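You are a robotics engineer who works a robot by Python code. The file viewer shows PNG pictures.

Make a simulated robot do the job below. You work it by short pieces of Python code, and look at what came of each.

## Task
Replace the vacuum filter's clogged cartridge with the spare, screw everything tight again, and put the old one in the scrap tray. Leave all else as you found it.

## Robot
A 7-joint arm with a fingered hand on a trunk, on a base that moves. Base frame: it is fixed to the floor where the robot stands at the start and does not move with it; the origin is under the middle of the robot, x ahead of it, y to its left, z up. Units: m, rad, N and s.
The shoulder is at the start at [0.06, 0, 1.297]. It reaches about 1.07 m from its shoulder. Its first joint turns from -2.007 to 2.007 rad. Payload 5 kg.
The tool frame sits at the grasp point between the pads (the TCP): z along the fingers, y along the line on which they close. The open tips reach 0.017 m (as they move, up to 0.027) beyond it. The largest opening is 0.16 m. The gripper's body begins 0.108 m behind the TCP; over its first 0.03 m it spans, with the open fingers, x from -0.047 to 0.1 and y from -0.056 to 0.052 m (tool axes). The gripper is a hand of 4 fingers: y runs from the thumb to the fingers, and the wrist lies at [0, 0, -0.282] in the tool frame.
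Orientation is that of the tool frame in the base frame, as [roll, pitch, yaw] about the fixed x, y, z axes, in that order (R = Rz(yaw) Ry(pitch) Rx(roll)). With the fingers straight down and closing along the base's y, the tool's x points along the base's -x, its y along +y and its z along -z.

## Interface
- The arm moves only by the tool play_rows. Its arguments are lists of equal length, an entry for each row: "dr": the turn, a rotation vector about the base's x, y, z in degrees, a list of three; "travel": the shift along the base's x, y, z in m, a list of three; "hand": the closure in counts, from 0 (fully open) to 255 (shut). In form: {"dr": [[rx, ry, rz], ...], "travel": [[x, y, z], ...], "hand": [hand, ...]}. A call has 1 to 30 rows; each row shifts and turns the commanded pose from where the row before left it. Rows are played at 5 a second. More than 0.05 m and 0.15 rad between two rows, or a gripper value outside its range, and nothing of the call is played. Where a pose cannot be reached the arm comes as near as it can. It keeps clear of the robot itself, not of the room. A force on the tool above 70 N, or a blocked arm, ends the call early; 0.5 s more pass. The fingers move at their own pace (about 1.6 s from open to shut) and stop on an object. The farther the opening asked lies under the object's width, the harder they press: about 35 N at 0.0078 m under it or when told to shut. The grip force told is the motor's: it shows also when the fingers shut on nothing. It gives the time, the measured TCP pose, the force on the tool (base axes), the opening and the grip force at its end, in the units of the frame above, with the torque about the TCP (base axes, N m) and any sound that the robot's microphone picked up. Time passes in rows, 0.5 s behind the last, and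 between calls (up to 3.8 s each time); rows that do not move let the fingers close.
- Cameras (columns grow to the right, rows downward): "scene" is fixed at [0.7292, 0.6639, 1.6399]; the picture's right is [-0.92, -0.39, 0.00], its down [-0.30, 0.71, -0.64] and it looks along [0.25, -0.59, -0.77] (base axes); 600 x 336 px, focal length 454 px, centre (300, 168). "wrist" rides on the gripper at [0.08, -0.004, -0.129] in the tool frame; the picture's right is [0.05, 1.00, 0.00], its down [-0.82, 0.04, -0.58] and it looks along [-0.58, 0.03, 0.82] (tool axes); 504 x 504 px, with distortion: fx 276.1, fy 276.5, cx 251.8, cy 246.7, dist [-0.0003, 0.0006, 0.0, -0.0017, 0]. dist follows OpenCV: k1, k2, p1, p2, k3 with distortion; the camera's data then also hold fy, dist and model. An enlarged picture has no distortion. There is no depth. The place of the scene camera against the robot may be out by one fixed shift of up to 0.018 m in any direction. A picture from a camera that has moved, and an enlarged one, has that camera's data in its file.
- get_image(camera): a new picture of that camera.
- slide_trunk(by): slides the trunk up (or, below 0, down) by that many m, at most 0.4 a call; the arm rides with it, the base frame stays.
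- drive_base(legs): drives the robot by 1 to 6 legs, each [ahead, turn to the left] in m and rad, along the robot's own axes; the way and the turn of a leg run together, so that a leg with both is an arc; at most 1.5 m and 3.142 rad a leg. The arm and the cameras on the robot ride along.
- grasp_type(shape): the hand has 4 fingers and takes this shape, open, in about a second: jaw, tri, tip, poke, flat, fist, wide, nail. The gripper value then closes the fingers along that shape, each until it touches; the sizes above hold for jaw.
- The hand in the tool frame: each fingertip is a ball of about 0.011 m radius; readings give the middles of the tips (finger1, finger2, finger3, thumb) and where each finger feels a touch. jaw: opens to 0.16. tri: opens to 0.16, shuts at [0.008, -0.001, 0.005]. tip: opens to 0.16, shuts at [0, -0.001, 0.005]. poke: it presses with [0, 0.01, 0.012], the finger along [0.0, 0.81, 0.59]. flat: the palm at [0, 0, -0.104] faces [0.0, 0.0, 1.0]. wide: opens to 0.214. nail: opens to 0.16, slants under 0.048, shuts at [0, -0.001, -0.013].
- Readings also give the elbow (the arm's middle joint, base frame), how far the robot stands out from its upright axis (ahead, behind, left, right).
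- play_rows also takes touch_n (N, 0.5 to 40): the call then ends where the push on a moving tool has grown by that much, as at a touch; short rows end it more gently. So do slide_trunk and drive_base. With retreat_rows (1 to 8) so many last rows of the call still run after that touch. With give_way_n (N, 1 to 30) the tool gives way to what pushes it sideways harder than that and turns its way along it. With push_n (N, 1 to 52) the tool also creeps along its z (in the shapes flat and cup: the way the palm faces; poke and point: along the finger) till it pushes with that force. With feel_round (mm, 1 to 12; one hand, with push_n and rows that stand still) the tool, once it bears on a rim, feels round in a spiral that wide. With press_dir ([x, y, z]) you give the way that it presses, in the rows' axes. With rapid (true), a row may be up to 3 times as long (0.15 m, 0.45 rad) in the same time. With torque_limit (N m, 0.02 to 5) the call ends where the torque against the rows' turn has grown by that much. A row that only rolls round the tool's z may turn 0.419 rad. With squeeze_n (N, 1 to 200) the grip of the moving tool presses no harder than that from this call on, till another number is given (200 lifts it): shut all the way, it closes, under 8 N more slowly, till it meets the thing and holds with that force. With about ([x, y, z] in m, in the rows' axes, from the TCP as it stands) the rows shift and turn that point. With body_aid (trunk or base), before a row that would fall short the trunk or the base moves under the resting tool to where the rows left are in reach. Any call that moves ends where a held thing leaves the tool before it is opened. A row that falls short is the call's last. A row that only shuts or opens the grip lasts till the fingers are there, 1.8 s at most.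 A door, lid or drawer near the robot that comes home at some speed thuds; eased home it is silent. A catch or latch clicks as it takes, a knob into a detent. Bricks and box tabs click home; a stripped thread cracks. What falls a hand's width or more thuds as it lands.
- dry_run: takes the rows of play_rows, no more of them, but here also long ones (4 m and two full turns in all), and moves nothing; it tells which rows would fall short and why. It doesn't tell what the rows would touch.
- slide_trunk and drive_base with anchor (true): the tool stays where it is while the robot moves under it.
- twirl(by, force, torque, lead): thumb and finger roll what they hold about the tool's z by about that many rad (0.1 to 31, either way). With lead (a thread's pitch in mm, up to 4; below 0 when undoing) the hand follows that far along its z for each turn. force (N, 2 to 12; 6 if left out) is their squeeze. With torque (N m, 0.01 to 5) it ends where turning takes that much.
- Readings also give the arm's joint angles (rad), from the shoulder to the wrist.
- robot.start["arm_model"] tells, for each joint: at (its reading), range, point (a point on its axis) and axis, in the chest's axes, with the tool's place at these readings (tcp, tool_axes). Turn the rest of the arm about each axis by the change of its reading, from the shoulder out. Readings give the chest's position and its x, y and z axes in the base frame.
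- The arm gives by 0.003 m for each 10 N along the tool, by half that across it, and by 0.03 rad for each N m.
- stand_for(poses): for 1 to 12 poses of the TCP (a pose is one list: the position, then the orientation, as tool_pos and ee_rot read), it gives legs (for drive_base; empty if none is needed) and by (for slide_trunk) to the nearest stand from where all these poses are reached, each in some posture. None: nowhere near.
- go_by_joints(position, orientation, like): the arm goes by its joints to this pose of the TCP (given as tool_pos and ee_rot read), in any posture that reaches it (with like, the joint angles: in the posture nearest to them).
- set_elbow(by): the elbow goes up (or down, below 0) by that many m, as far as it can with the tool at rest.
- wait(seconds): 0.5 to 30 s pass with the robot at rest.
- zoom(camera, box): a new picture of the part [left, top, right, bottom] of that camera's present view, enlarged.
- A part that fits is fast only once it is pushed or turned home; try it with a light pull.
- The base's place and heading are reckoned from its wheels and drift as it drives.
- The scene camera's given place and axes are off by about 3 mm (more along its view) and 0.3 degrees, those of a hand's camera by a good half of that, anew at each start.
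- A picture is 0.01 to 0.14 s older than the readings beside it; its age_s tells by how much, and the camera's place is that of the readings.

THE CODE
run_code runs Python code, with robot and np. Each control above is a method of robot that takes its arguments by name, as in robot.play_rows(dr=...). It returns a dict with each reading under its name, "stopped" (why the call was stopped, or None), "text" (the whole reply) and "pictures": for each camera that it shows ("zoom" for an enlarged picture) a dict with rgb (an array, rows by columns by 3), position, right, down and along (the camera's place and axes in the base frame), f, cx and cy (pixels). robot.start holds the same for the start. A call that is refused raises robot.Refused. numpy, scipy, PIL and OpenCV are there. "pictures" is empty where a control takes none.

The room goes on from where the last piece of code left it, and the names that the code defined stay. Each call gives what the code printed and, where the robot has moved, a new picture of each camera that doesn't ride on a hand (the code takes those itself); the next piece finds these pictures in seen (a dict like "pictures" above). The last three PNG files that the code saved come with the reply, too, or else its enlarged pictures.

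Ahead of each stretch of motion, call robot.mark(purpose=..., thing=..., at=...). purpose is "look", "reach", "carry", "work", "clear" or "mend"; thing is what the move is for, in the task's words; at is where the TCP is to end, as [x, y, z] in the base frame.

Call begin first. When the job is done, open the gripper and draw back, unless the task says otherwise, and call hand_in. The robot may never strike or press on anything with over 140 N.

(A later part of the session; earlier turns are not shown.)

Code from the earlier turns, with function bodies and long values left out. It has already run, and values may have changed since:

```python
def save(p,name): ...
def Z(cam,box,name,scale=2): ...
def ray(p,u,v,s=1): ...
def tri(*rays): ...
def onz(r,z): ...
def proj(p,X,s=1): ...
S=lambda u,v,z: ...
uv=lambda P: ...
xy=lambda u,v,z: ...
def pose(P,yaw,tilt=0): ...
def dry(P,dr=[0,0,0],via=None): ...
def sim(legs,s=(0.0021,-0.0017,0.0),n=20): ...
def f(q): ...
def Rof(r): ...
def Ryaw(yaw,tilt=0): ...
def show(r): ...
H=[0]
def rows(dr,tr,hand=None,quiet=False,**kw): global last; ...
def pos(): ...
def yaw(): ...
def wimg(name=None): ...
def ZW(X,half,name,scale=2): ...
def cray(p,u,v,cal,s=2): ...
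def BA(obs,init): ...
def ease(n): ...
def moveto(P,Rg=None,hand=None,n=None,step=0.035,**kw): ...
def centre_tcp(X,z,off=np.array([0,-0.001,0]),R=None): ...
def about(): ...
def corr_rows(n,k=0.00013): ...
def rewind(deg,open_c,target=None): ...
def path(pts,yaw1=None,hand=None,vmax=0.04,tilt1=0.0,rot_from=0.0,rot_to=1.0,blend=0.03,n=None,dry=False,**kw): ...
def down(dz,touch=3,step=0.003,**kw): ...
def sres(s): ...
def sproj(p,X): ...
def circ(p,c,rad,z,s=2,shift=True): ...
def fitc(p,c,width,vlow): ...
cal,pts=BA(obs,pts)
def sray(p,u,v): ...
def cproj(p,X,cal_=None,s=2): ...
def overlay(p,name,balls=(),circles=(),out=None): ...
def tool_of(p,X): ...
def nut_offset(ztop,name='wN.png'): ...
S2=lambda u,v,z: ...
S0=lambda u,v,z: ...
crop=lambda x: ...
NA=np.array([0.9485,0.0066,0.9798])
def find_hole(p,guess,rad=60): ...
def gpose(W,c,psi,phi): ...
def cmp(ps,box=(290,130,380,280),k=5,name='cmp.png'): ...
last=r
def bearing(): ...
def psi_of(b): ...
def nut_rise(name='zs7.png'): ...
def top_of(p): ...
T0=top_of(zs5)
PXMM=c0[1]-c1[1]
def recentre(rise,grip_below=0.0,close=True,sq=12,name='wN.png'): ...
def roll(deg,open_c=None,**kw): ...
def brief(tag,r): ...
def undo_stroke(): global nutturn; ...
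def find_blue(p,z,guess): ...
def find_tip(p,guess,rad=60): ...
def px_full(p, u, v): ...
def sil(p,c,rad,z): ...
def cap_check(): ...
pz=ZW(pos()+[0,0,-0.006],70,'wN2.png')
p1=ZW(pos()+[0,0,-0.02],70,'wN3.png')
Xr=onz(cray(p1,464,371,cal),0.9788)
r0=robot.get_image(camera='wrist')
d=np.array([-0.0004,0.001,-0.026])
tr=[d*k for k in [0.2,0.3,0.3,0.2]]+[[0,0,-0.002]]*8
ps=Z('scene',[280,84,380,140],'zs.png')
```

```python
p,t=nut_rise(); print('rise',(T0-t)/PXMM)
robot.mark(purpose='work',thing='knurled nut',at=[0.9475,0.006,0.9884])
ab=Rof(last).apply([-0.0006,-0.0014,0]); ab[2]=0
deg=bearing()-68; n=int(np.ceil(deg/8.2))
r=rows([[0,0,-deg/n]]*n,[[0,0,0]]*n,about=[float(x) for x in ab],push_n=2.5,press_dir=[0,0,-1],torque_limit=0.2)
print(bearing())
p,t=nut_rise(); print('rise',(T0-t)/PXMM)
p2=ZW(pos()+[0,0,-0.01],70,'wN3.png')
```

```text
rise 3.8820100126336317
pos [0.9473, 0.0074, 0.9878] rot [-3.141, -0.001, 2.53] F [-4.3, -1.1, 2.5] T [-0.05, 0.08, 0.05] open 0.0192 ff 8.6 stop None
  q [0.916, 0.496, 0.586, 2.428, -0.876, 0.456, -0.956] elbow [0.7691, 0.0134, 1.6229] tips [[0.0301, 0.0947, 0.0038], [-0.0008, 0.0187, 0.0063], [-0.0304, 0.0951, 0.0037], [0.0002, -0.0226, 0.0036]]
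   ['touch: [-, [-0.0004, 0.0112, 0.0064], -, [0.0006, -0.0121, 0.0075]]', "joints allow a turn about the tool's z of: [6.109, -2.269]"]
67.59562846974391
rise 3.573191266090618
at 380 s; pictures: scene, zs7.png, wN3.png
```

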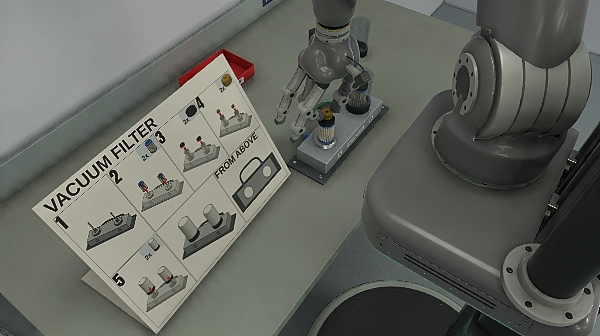

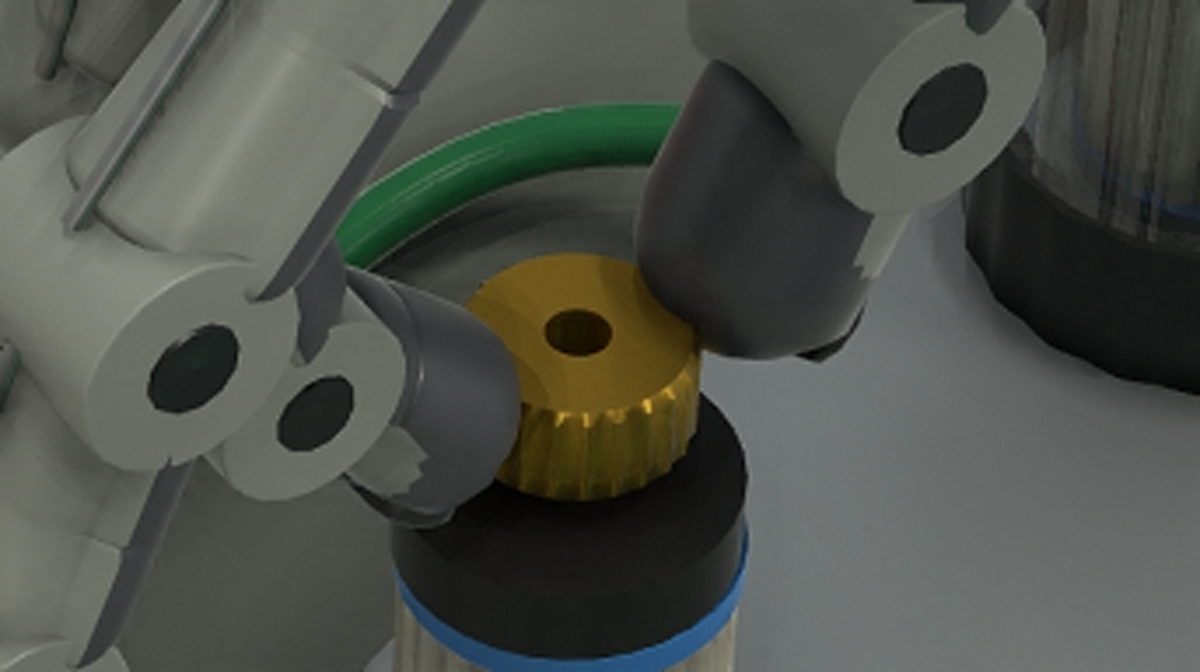

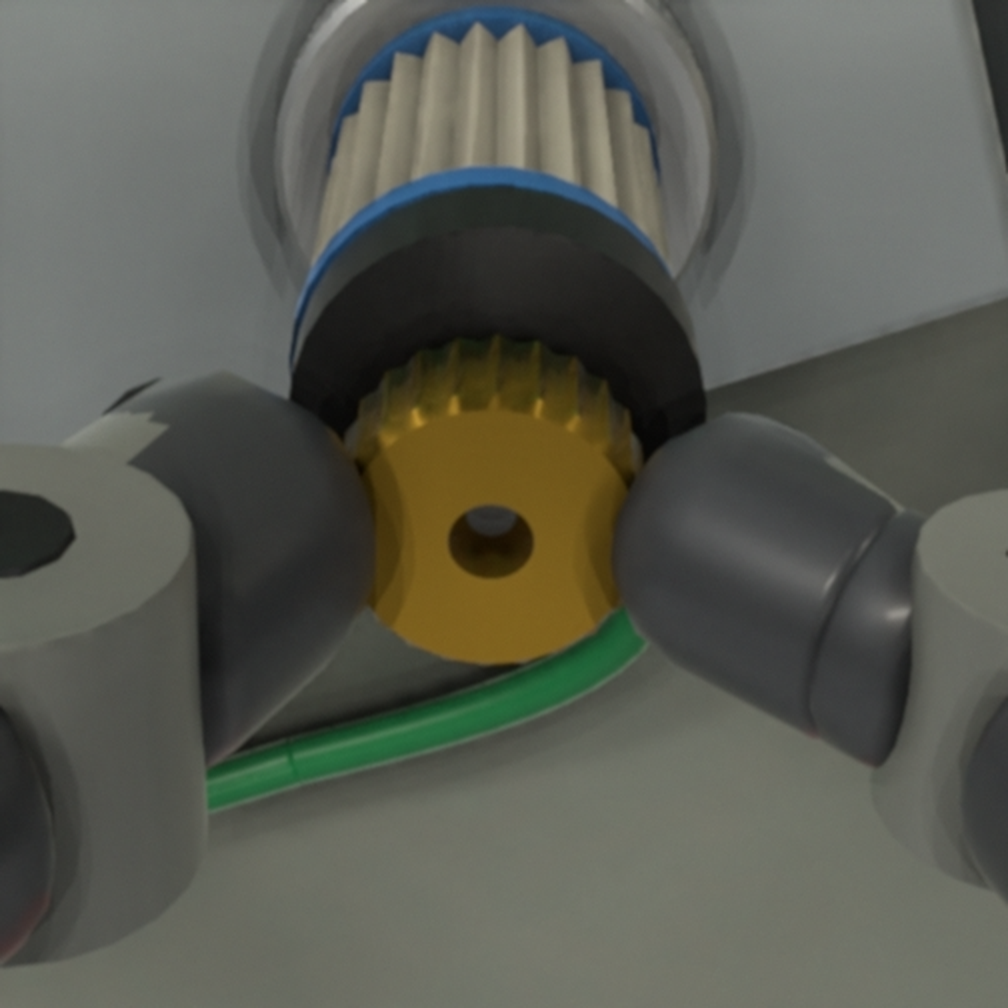

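```python
robot.mark(purpose='work',thing='knurled nut',at=[0.9475,0.0065,0.984])
r=roll(186-bearing(),open_c=203); brief('back',r)
r=robot.grasp_type(shape='jaw'); last=r; H[0]=0; brief('jaw',r)
p,t=nut_rise(); rise=(T0-t)/PXMM/1000; print('rise',rise)
p,X=nut_offset(NA[2]+rise)
```

```text
back pos [0.9484, 0.0068, 0.9876] F [0.6, -0.1, -0.4] Tz -0.03 open 0.0312 ff 0.1 bear 187 
jaw pos [0.9483, 0.007, 0.9876] F [0.1, 0.3, 0.2] Tz -0.01 open 0.1593 ff 0.0 bear 186 
rise 0.003573977493123098
hole px [493. 486.] X [0.9482 0.0065 0.9834] tool [0.0005 0.0001 0.0042]
at 385 s; pictures: scene, zs7.png, wN.png
```

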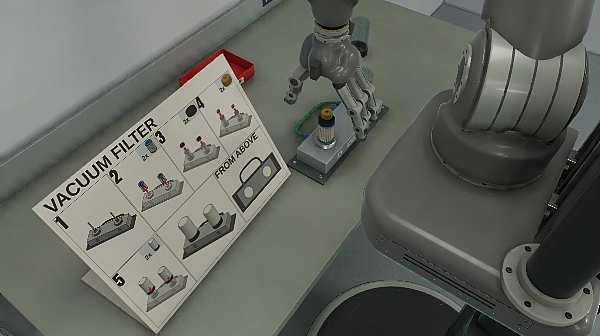

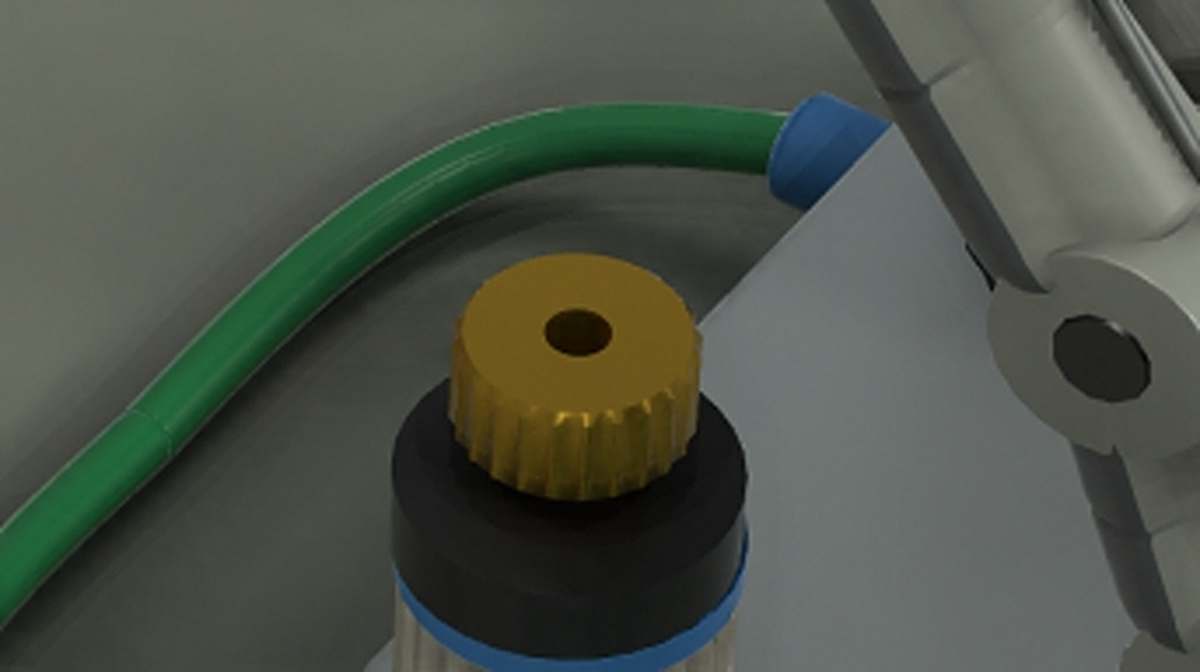

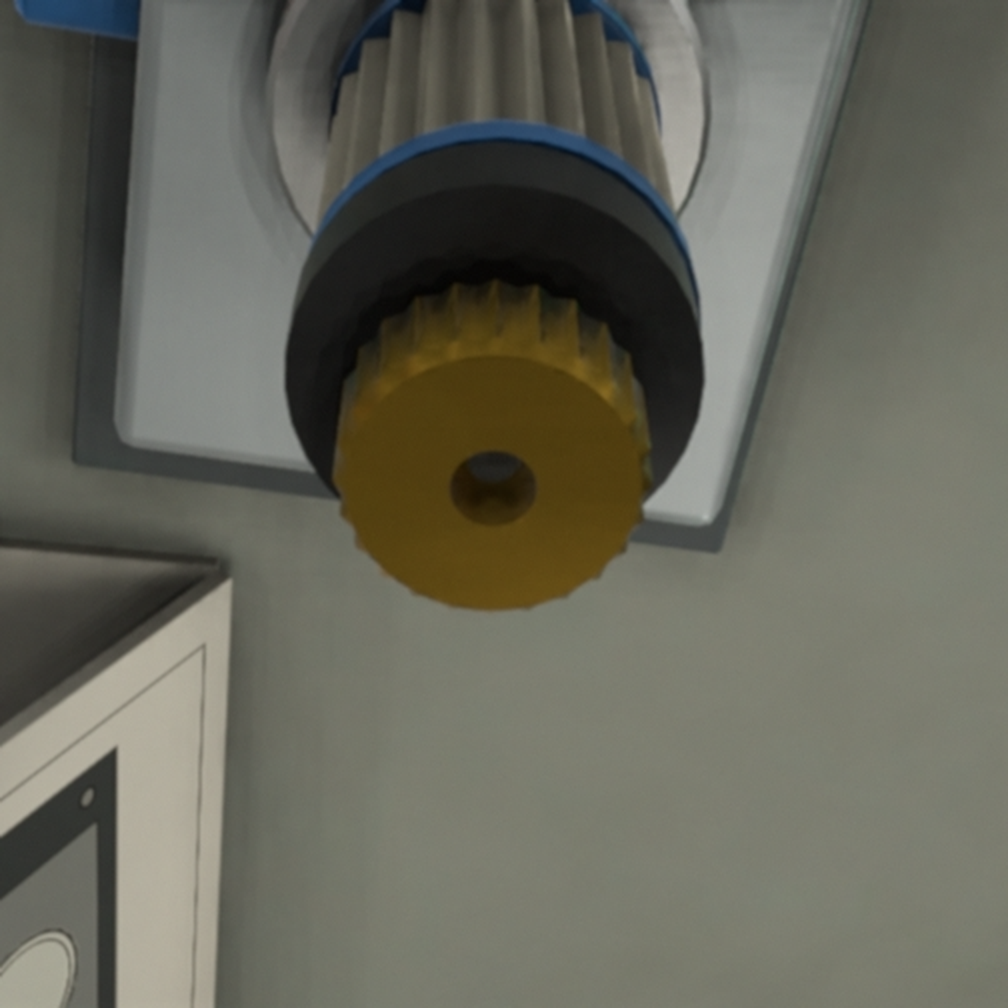

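```python
d=Rof(last).apply([0.0013,0,0]); d[2]=0.9840-pos()[2]
r=rows([[0,0,0]]*8,[d*0.4,d*0.4,d*0.2]+[[0,0,0]]*5,hand=255,squeeze_n=12)
print(r['opening'],r['finger_force'])
if r['finger_force']>8 and 0.015<r['opening']<0.027:
    r=roll(-430,push_n=2.0,press_dir=[0,0,-1],torque_limit=0.2); show(r); print(bearing())
p,t=nut_rise(); print('rise',(T0-t)/PXMM)
p2=ZW(pos()+[0,0,-0.004],70,'wN3.png')
```

```text
pos [0.9483, 0.0063, 0.9844] rot [-3.141, -0.003, -1.682] F [-0.3, 0.2, -0.6] T [0.01, 0.0, 0.03] open 0.1101 ff 0.1 stop None
  q [1.196, 0.646, 0.892, 2.426, -1.267, 0.644, -2.793] elbow [0.7297, -0.047, 1.5895] tips [[0.03, 0.0643, 0.0061], [0.001, 0.064, 0.0069], [-0.0294, 0.0593, 0.0065], [-0.0002, -0.0702, 0.0042]]
   ['mean force: [-0.04, 0.09, 0.08]', "joints allow a turn about the tool's z of: [6.283, -0.175]"]
0.1101 0.1
rise 3.5783092966671846
at 388 s; pictures: scene, zs7.png, wN3.png
```

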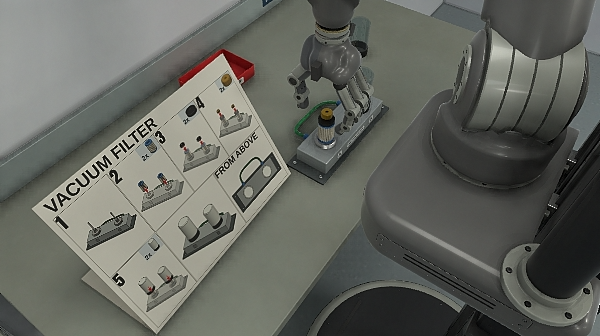

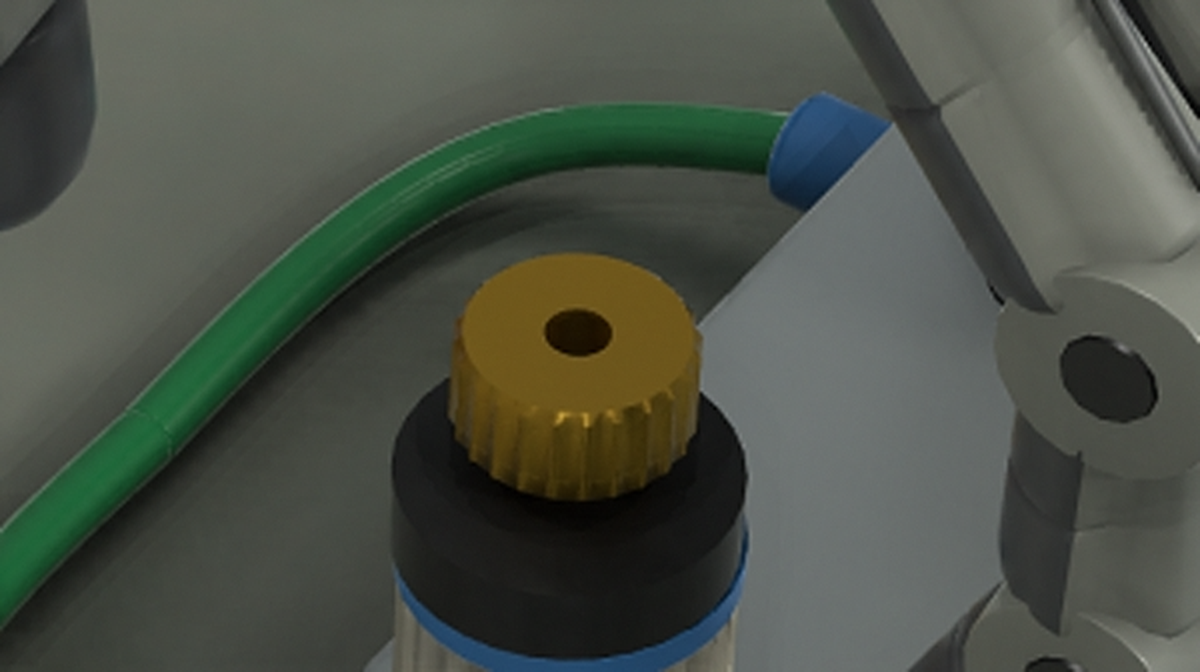

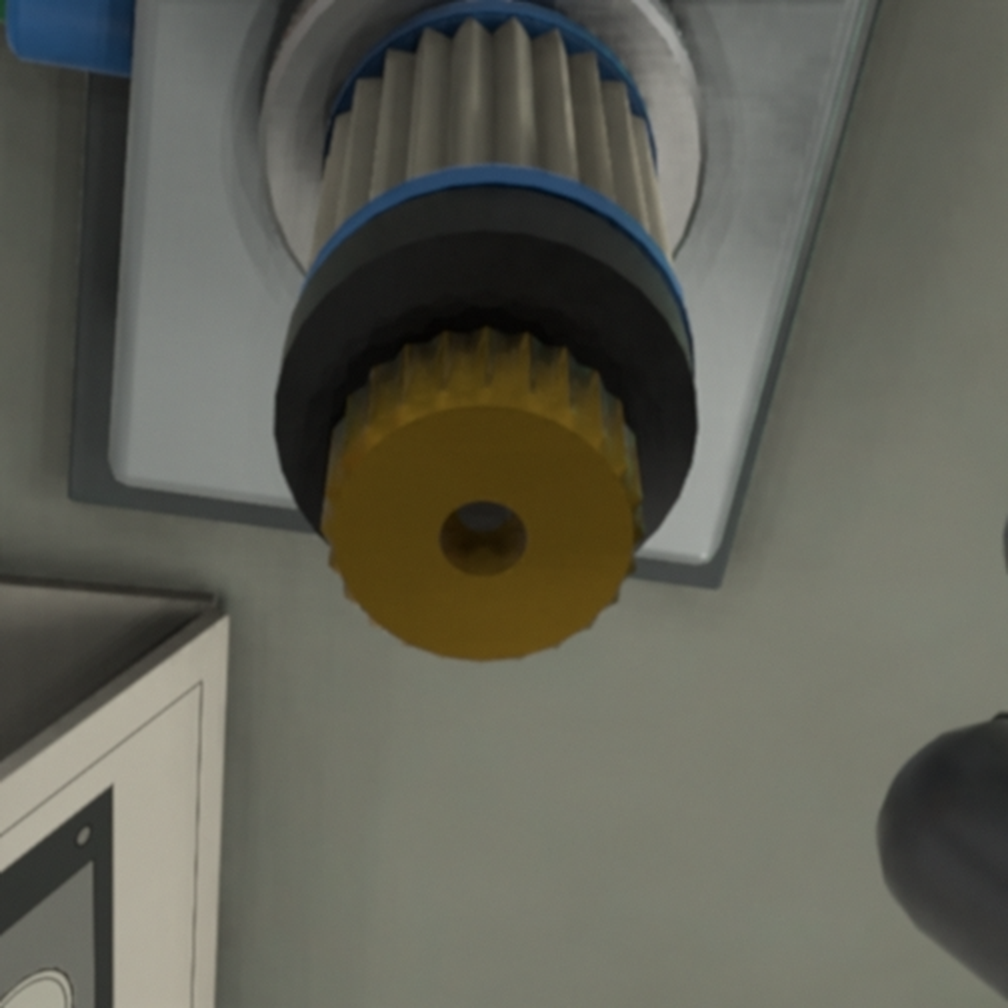

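```python
r=rows([[0,0,0]]*3,[[0,0,0]]*3,hand=[205,255,255],squeeze_n=22)
print(r['opening'],r['finger_force'])
if r['finger_force']>8 and 0.012<r['opening']<0.027:
    r=roll(-430,push_n=2.0,press_dir=[0,0,-1],torque_limit=0.2); show(r); print(bearing())
p,t=nut_rise(); print('rise',(T0-t)/PXMM)
p2=ZW(pos()+[0,0,-0.004],70,'wN3.png')
```

```text
pos [0.9466, 0.0072, 0.9838] rot [-3.141, -0.003, -1.682] F [1.0, -0.4, 0.3] T [-0.01, 0.01, 0.03] open 0.0113 ff 15.9 stop None
  q [1.192, 0.648, 0.888, 2.426, -1.271, 0.644, -2.789] elbow [0.73, -0.0484, 1.5926] tips [[0.0299, 0.0066, 0.0075], [0.0, 0.0222, 0.007], [-0.0301, 0.0079, 0.007], [0.0006, -0.024, 0.0052]]
   ['mean force: [0.04, -0.06, 0.05]', 'touch: [-, [0.0006, 0.0129, 0.0071], -, [-0.0018, -0.0117, 0.005]]', "joints allow a turn about the tool's z of: [6.283, -0.175]"]
0.0113 15.9
rise 3.5726630277854956
at 392 s; pictures: scene, zs7.png, wN3.png
```

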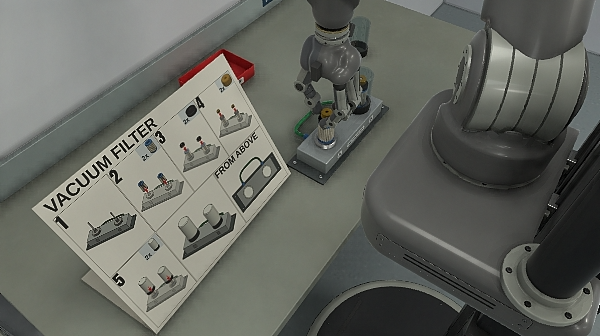

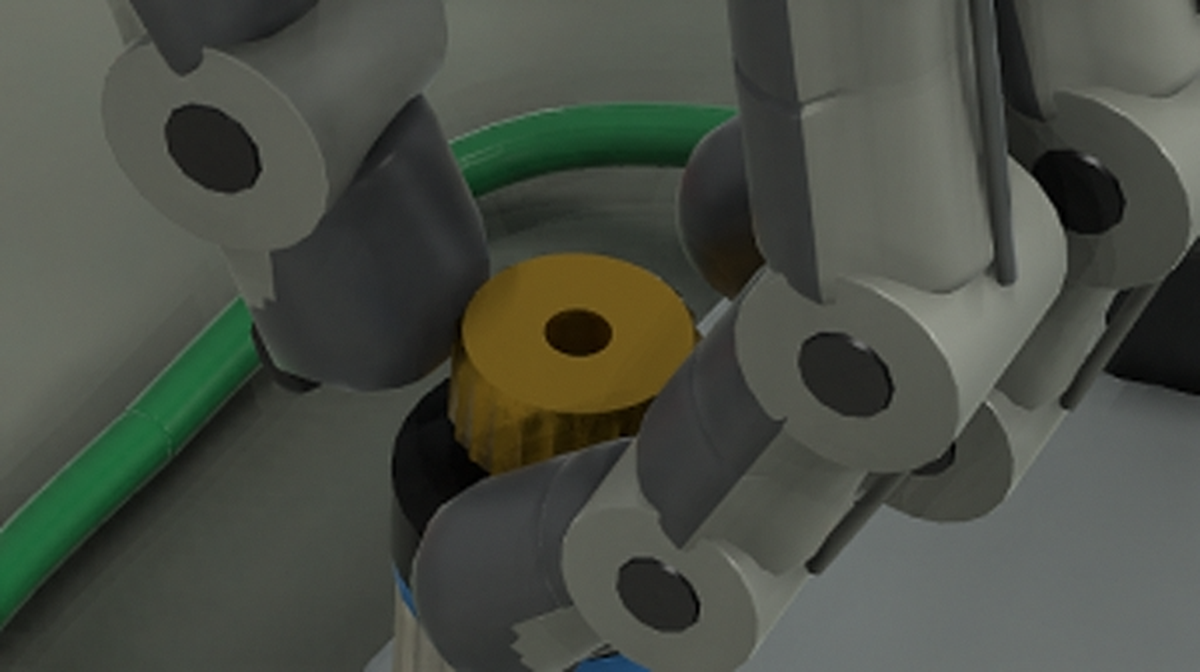

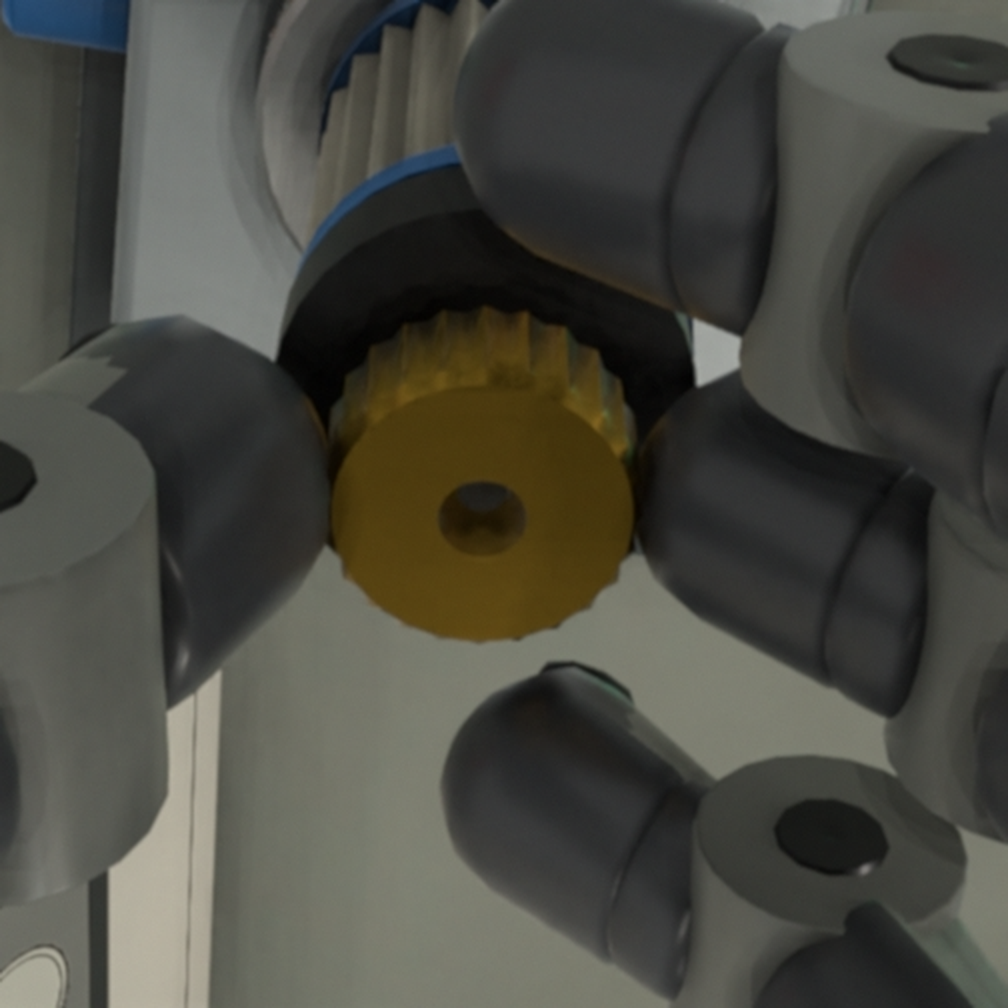

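```python
r=roll(-430,push_n=2.0,press_dir=[0,0,-1],torque_limit=0.2); show(r); print(bearing())
p,t=nut_rise(); print('rise',(T0-t)/PXMM)
p2=ZW(pos()+[0,0,-0.004],70,'wN3.png')
```

```text
pos [0.9475, 0.0035, 0.9817] rot [-3.141, 0.002, -2.897] F [2.2, -6.4, -0.1] T [-0.01, -0.02, 0.0] open 0.0093 ff 21.6 stop None
  q [-0.358, 0.599, -0.785, 2.424, 0.883, 0.56, 2.81] elbow [0.8981, 0.2039, 1.6018] tips [[0.0296, -0.0026, 0.0022], [0.0003, 0.0232, 0.0065], [-0.0304, 0.0001, 0.0023], [0.0004, -0.0188, 0.0031]]
   ['touch: [-, [0.0003, 0.0155, 0.0056], -, [-0.0014, -0.009, 0.0033]]', "joints allow a turn about the tool's z of: [0.698, -6.283]"]
116.65133118263695
rise 37.85295195785365
at 399 s; pictures: scene, zs7.png, wN3.png
```

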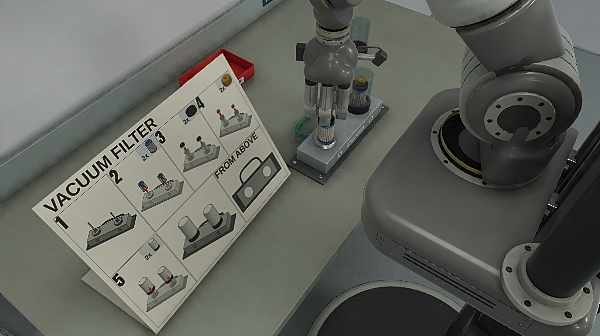

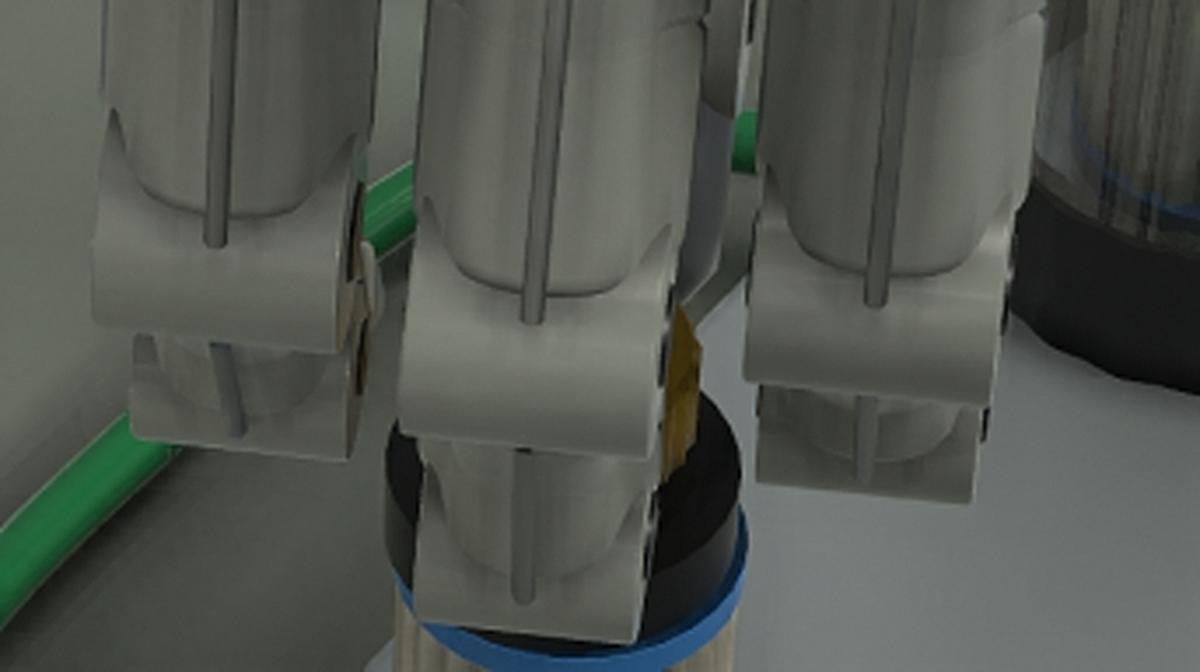

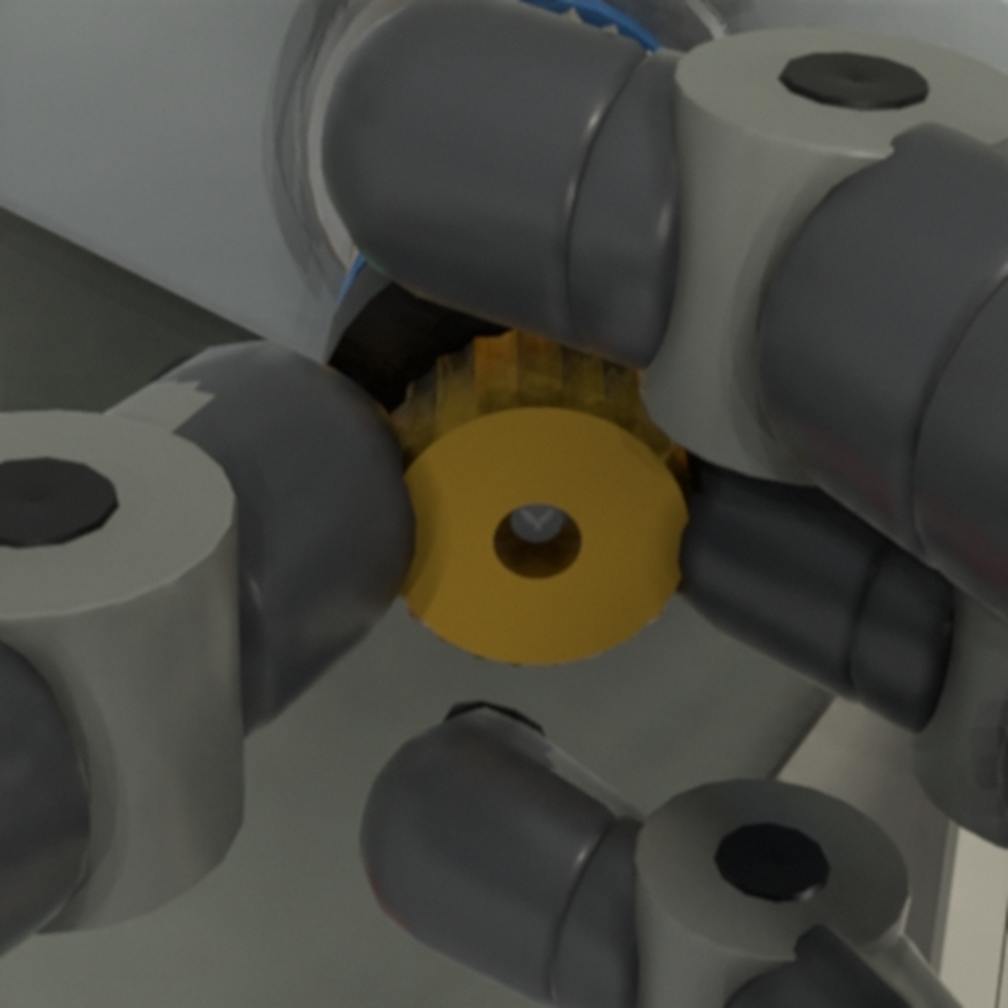

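```python
r=roll(430,open_c=195); show(r); print(bearing())
p,t=nut_rise(); rise=(T0-t)/PXMM/1000; print('rise',rise)
p,X=nut_offset(NA[2]+rise)
```

```text
pos [0.9476, 0.006, 0.9792] rot [3.137, -0.004, -1.674] F [-0.1, -0.3, -0.5] T [0.0, 0.01, -0.02] open 0.0378 ff 0.1 stop None
  q [1.145, 0.632, 0.834, 2.424, -1.241, 0.606, -2.798] elbow [0.7398, -0.0432, 1.5937] tips [[0.0293, 0.028, 0.007], [-0.0003, 0.0296, 0.0072], [-0.0308, 0.0293, 0.0063], [0.0003, -0.0324, 0.0034]]
   ["joints allow a turn about the tool's z of: [6.283, -0.175]"]
186.72308487693482
rise 0.0024162145085181498
hole px [490. 531.] X [0.9478 0.005  0.9822] tool [ 0.001  -0.0003 -0.003 ]
at 405 s; pictures: scene, zs7.png, wN.png
```

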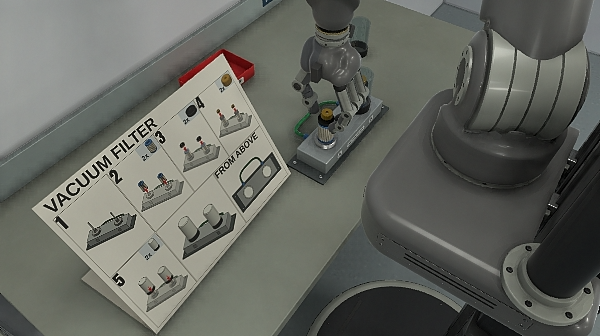

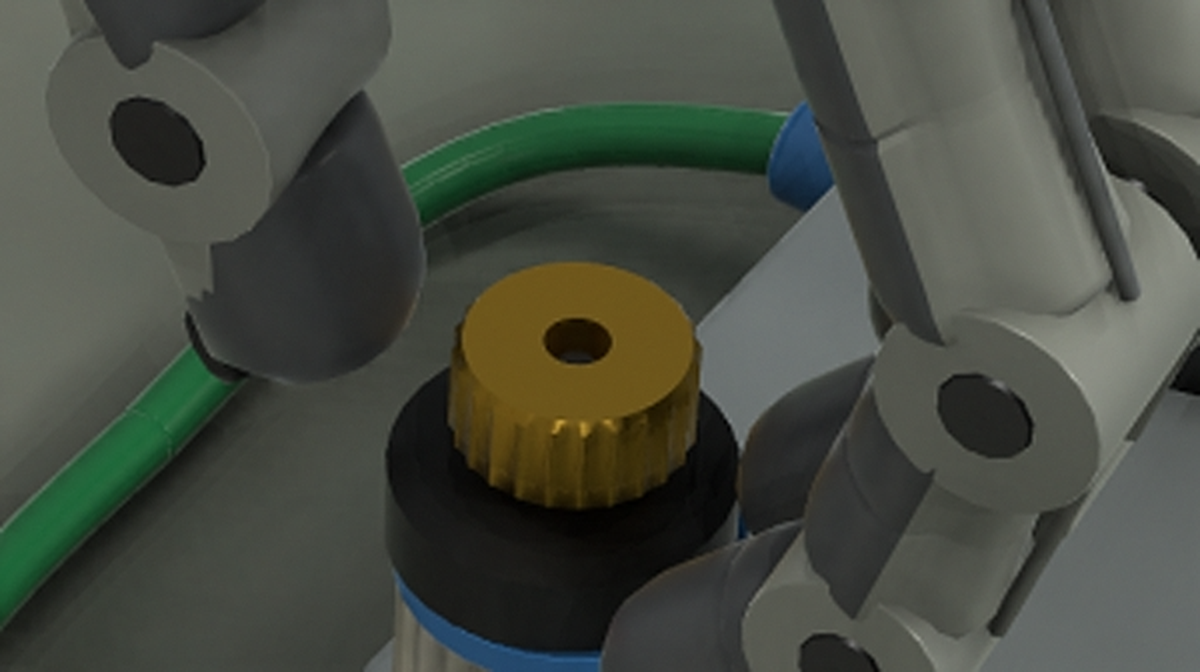

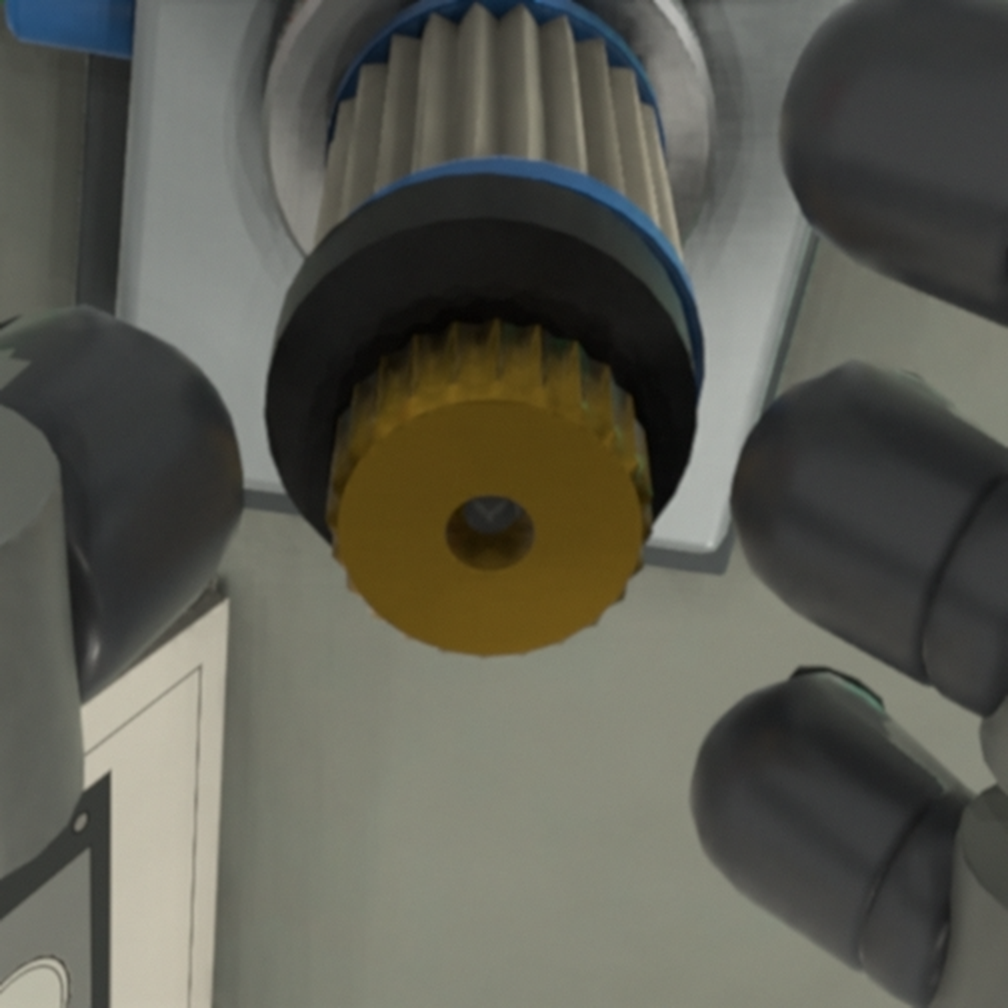

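```python
def jaw_stroke(a,rise,deg=430,tl=0.2):
    d=Rof(last).apply([a[0]+0.001,a[1]+0.0005,0]); d[2]=NA[2]+rise+0.0022-pos()[2]
    print('corr',d)
    r=rows([[0,0,0]]*4,[d*0.6,d*0.4,[0,0,0],[0,0,0]],hand=[H[0],H[0],255,255],squeeze_n=22)
    if r['finger_force']>8:
        r=roll(-deg,torque_limit=tl); show(r); print(bearing())
    return r
r=jaw_stroke(tool_of(p,X),rise)
p2=ZW(pos()+[0,0,-0.004],70,'wN3.png')
if not r['stopped']:
    r=roll(430,open_c=195); show(r); print(bearing())
    p,t=nut_rise(); rise=(T0-t)/PXMM/1000; print('rise',rise)
    p,X=nut_offset(NA[2]+rise)
```

```text
corr [-0.0004 -0.002   0.0052]
pos [0.946, 0.0052, 0.9859] rot [3.137, -0.003, -1.683] F [-0.6, -0.7, 0.3] T [-0.03, -0.01, 0.02] open 0.0139 ff 8.1 stop None
  q [1.162, 0.62, 0.85, 2.424, -1.218, 0.613, -2.819] elbow [0.7369, -0.0368, 1.6002] tips [[0.0295, 0.0092, 0.0071], [-0.0003, 0.0224, 0.0061], [-0.0298, 0.01, 0.006], [0.0006, -0.0237, 0.0042]]
   ['mean force: [-0.47, 0.33, 0.01]', 'touch: [-, [-0.0002, 0.0119, 0.0056], -, -]', "joints allow a turn about the tool's z of: [6.283, -0.175]"]
pos [0.9458, 0.0035, 0.9865] rot [-3.141, 0.001, -2.901] F [-1.3, -2.3, 2.0] T [-0.05, -0.07, 0.04] open 0.0077 ff 21.8 stop None
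  q [-0.389, 0.6, -0.824, 2.424, 0.874, 0.588, 2.806] elbow [0.9, 0.2119, 1.6024] tips [[0.0305, -0.0038, 0.0013], [-0.0001, 0.0229, 0.0075], [-0.0296, -0.0028, 0.0021], [0.0004, -0.0175, 0.0029]]
   ['touch: [-, [0.0, 0.0153, 0.0079], -, [0.0001, -0.0091, 0.0082]]', "joints allow a turn about the tool's z of: [0.698, -6.283]"]
116.4221820210984
pos [0.946, 0.0044, 0.9851] rot [3.138, 0.002, -1.678] F [0.0, 0.4, 0.3] T [-0.01, 0.01, 0.01] open 0.0378 ff 0.0 stop None
  q [1.152, 0.606, 0.836, 2.423, -1.178, 0.6, -2.855] elbow [0.7379, -0.0363, 1.5992] tips [[0.0302, 0.0295, 0.0055], [-0.0001, 0.029, 0.0066], [-0.0302, 0.0295, 0.0064], [0.0003, -0.0319, 0.004]]
   ["joints allow a turn about the tool's z of: [6.283, -0.175]"]
186.49536601141844
rise 0.0012161583334697737
hole px [463. 520.] X [0.9483 0.0071 0.981 ] tool [-0.0029 -0.002   0.0041]
at 417 s; pictures: scene, wN3.png, zs7.png, wN.png
```

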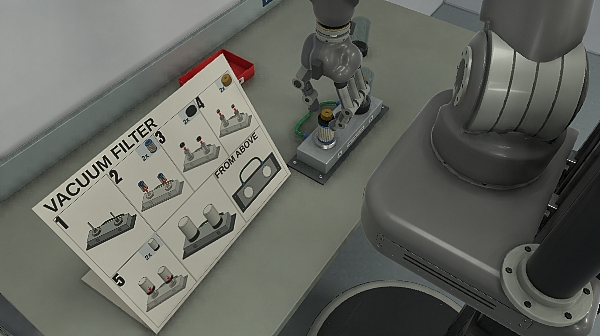

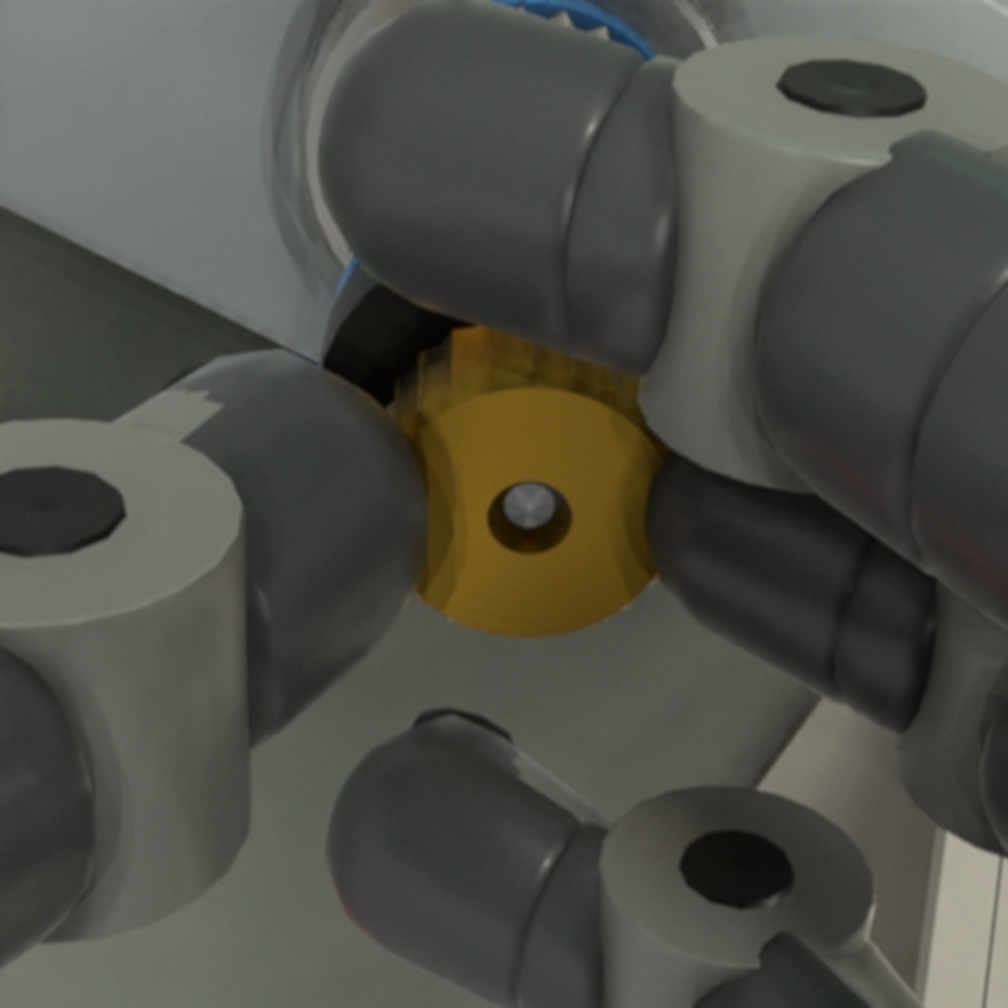

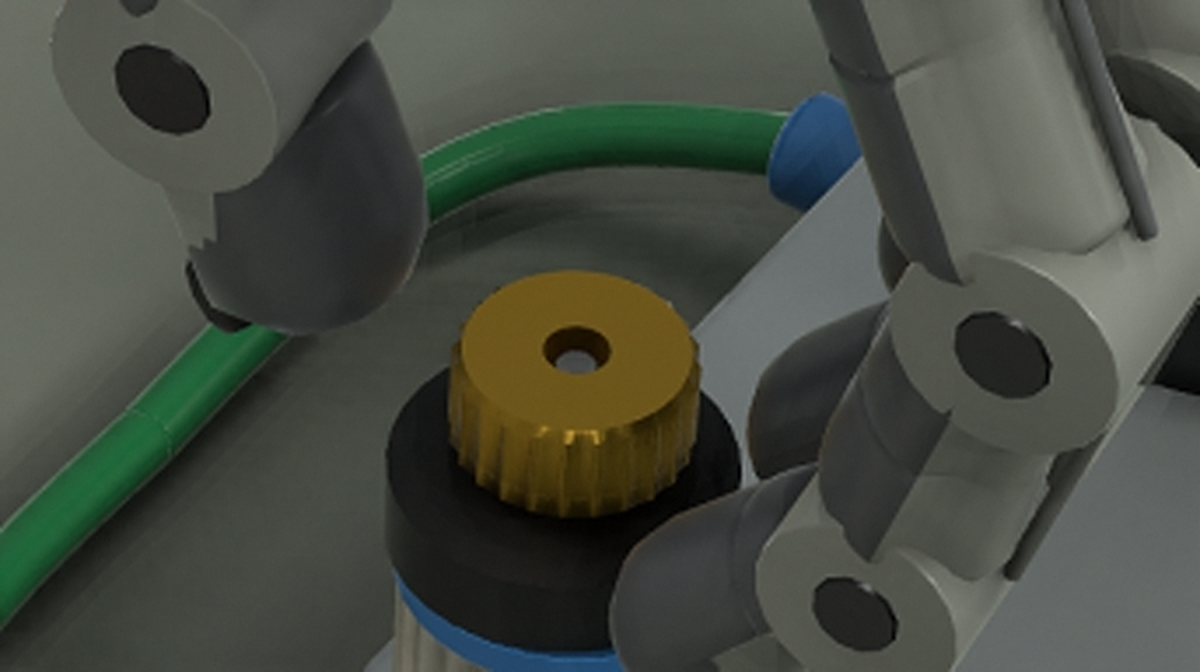

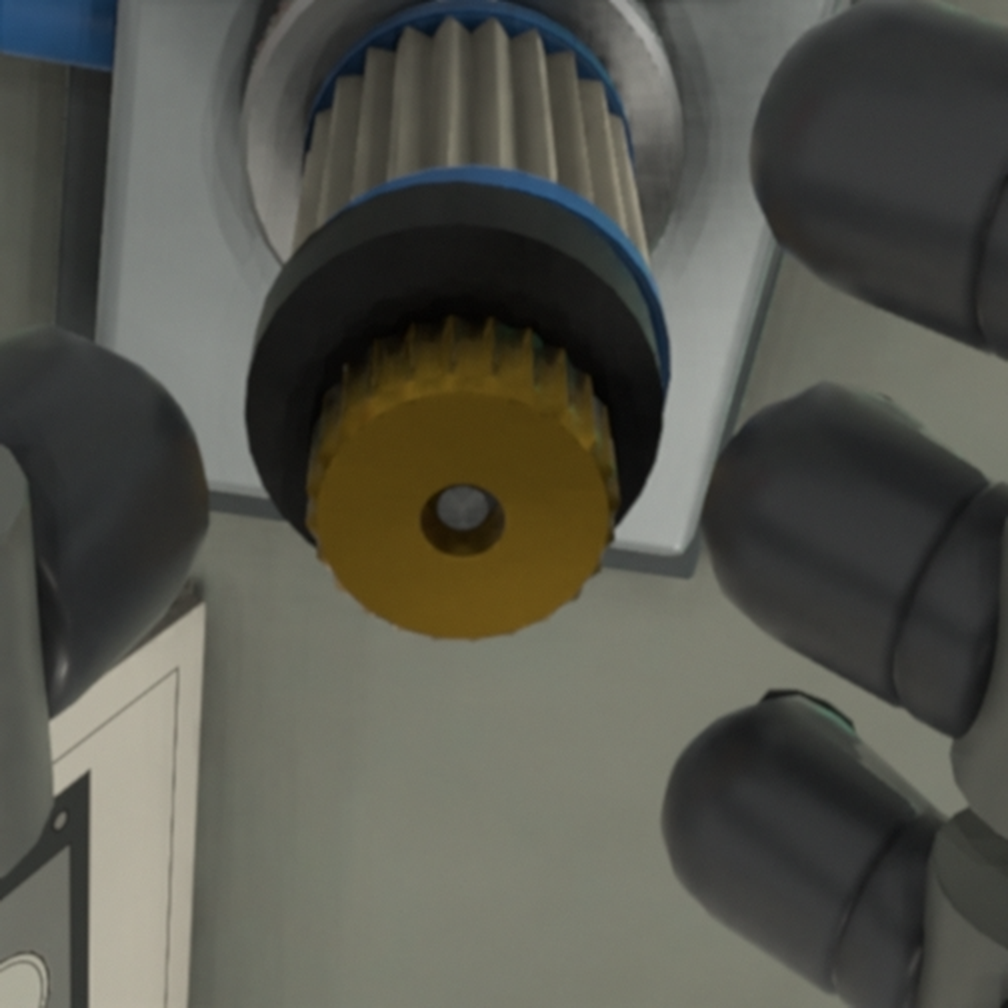

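```python
a=tool_of(p,X)
d=Rof(last).apply([(a[0]+0.001)*0.7,(a[1]+0.0005)*0.7,0]); d[2]=-0.002
r=rows([[0,0,0]]*4,[d*0.6,d*0.4,[0,0,0],[0,0,0]],hand=[H[0],255,255,255],squeeze_n=24)
b0=bearing()
r=roll(-430,torque_limit=0.15); show(r); print(bearing()); print(r['text'])
p2=ZW(pos()+[0,0,-0.004],70,'wN3.png')
```

```text
pos [0.948, 0.0058, 0.9843] rot [3.138, 0.003, -1.684] F [0.1, 0.9, -0.5] T [0.03, -0.01, -0.01] open 0.0181 ff 0.2 stop None
  q [1.14, 0.611, 0.826, 2.421, -1.185, 0.595, -2.838] elbow [0.7422, -0.0319, 1.5971] tips [[0.0304, 0.015, 0.0058], [0.0008, 0.0219, 0.0063], [-0.0291, 0.0176, 0.006], [-0.0009, -0.0234, 0.0044]]
   ['mean force: [0.19, 0.33, 0.29]', 'touch: [-, [-0.0002, 0.0134, 0.0068], -, [0.0004, -0.0107, 0.0048]]', "joints allow a turn about the tool's z of: [6.283, -0.175]"]
pos [0.9486, 0.0024, 0.9849] rot [-3.136, 0.004, -2.908] F [1.6, -2.0, 1.4] T [-0.06, -0.02, 0.05] open 0.0063 ff 24.3 stop None
  q [-0.401, 0.613, -0.834, 2.424, 0.908, 0.59, 2.786] elbow [0.9034, 0.2119, 1.599] tips [[0.0302, -0.0088, 0.0011], [0.0006, 0.0227, 0.0078], [-0.0305, -0.0034, 0.0011], [-0.0001, -0.017, 0.0032]]
   ['touch: [-, [-0.0005, 0.0158, 0.0084], -, [-0.0005, -0.0075, 0.0067]]', "joints allow a turn about the tool's z of: [0.698, -6.283]"]
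116.01986376932138
clock: 422.9
tool_pos: [0.9486, 0.0024, 0.9849]
ee_rot: [-3.136, 0.004, -2.908]
contact_force: [1.6, -2.0, 1.4]
torque: [-0.06, -0.02, 0.05]
opening: 0.0063
finger_force: 24.3
shape: jaw
fingertips: [[0.0302, -0.0088, 0.0011], [0.0006, 0.0227, 0.0078], [-0.0305, -0.0034, 0.0011], [-0.0001, -0.017, 0.0032]]
touch: [-, [-0.0005, 0.0158, 0.0084], -, [-0.0005, -0.0075, 0.0067]]
joint angles: [-0.401, 0.613, -0.834, 2.424, 0.908, 0.59, 2.786]
elbow: [0.9034, 0.2119, 1.599]
joints allow a turn about the tool's z of: [0.698, -6.283]
trunk travel left (down, up): [-0.907, 0.083]
robot x, y, heading: [0.6006, 0.2105, -0.216]
stands out: [0.438, 0.302, 0.345, 0.345]
chest position: [0.599, 0.2105, 1.2969]
chest axes: [[0.9772, -0.2122, -0.0001], [0.2122, 0.9772, 0.0], [0.0001, 0.0, 1.0]]
at 423 s; pictures: scene, wN3.png
```

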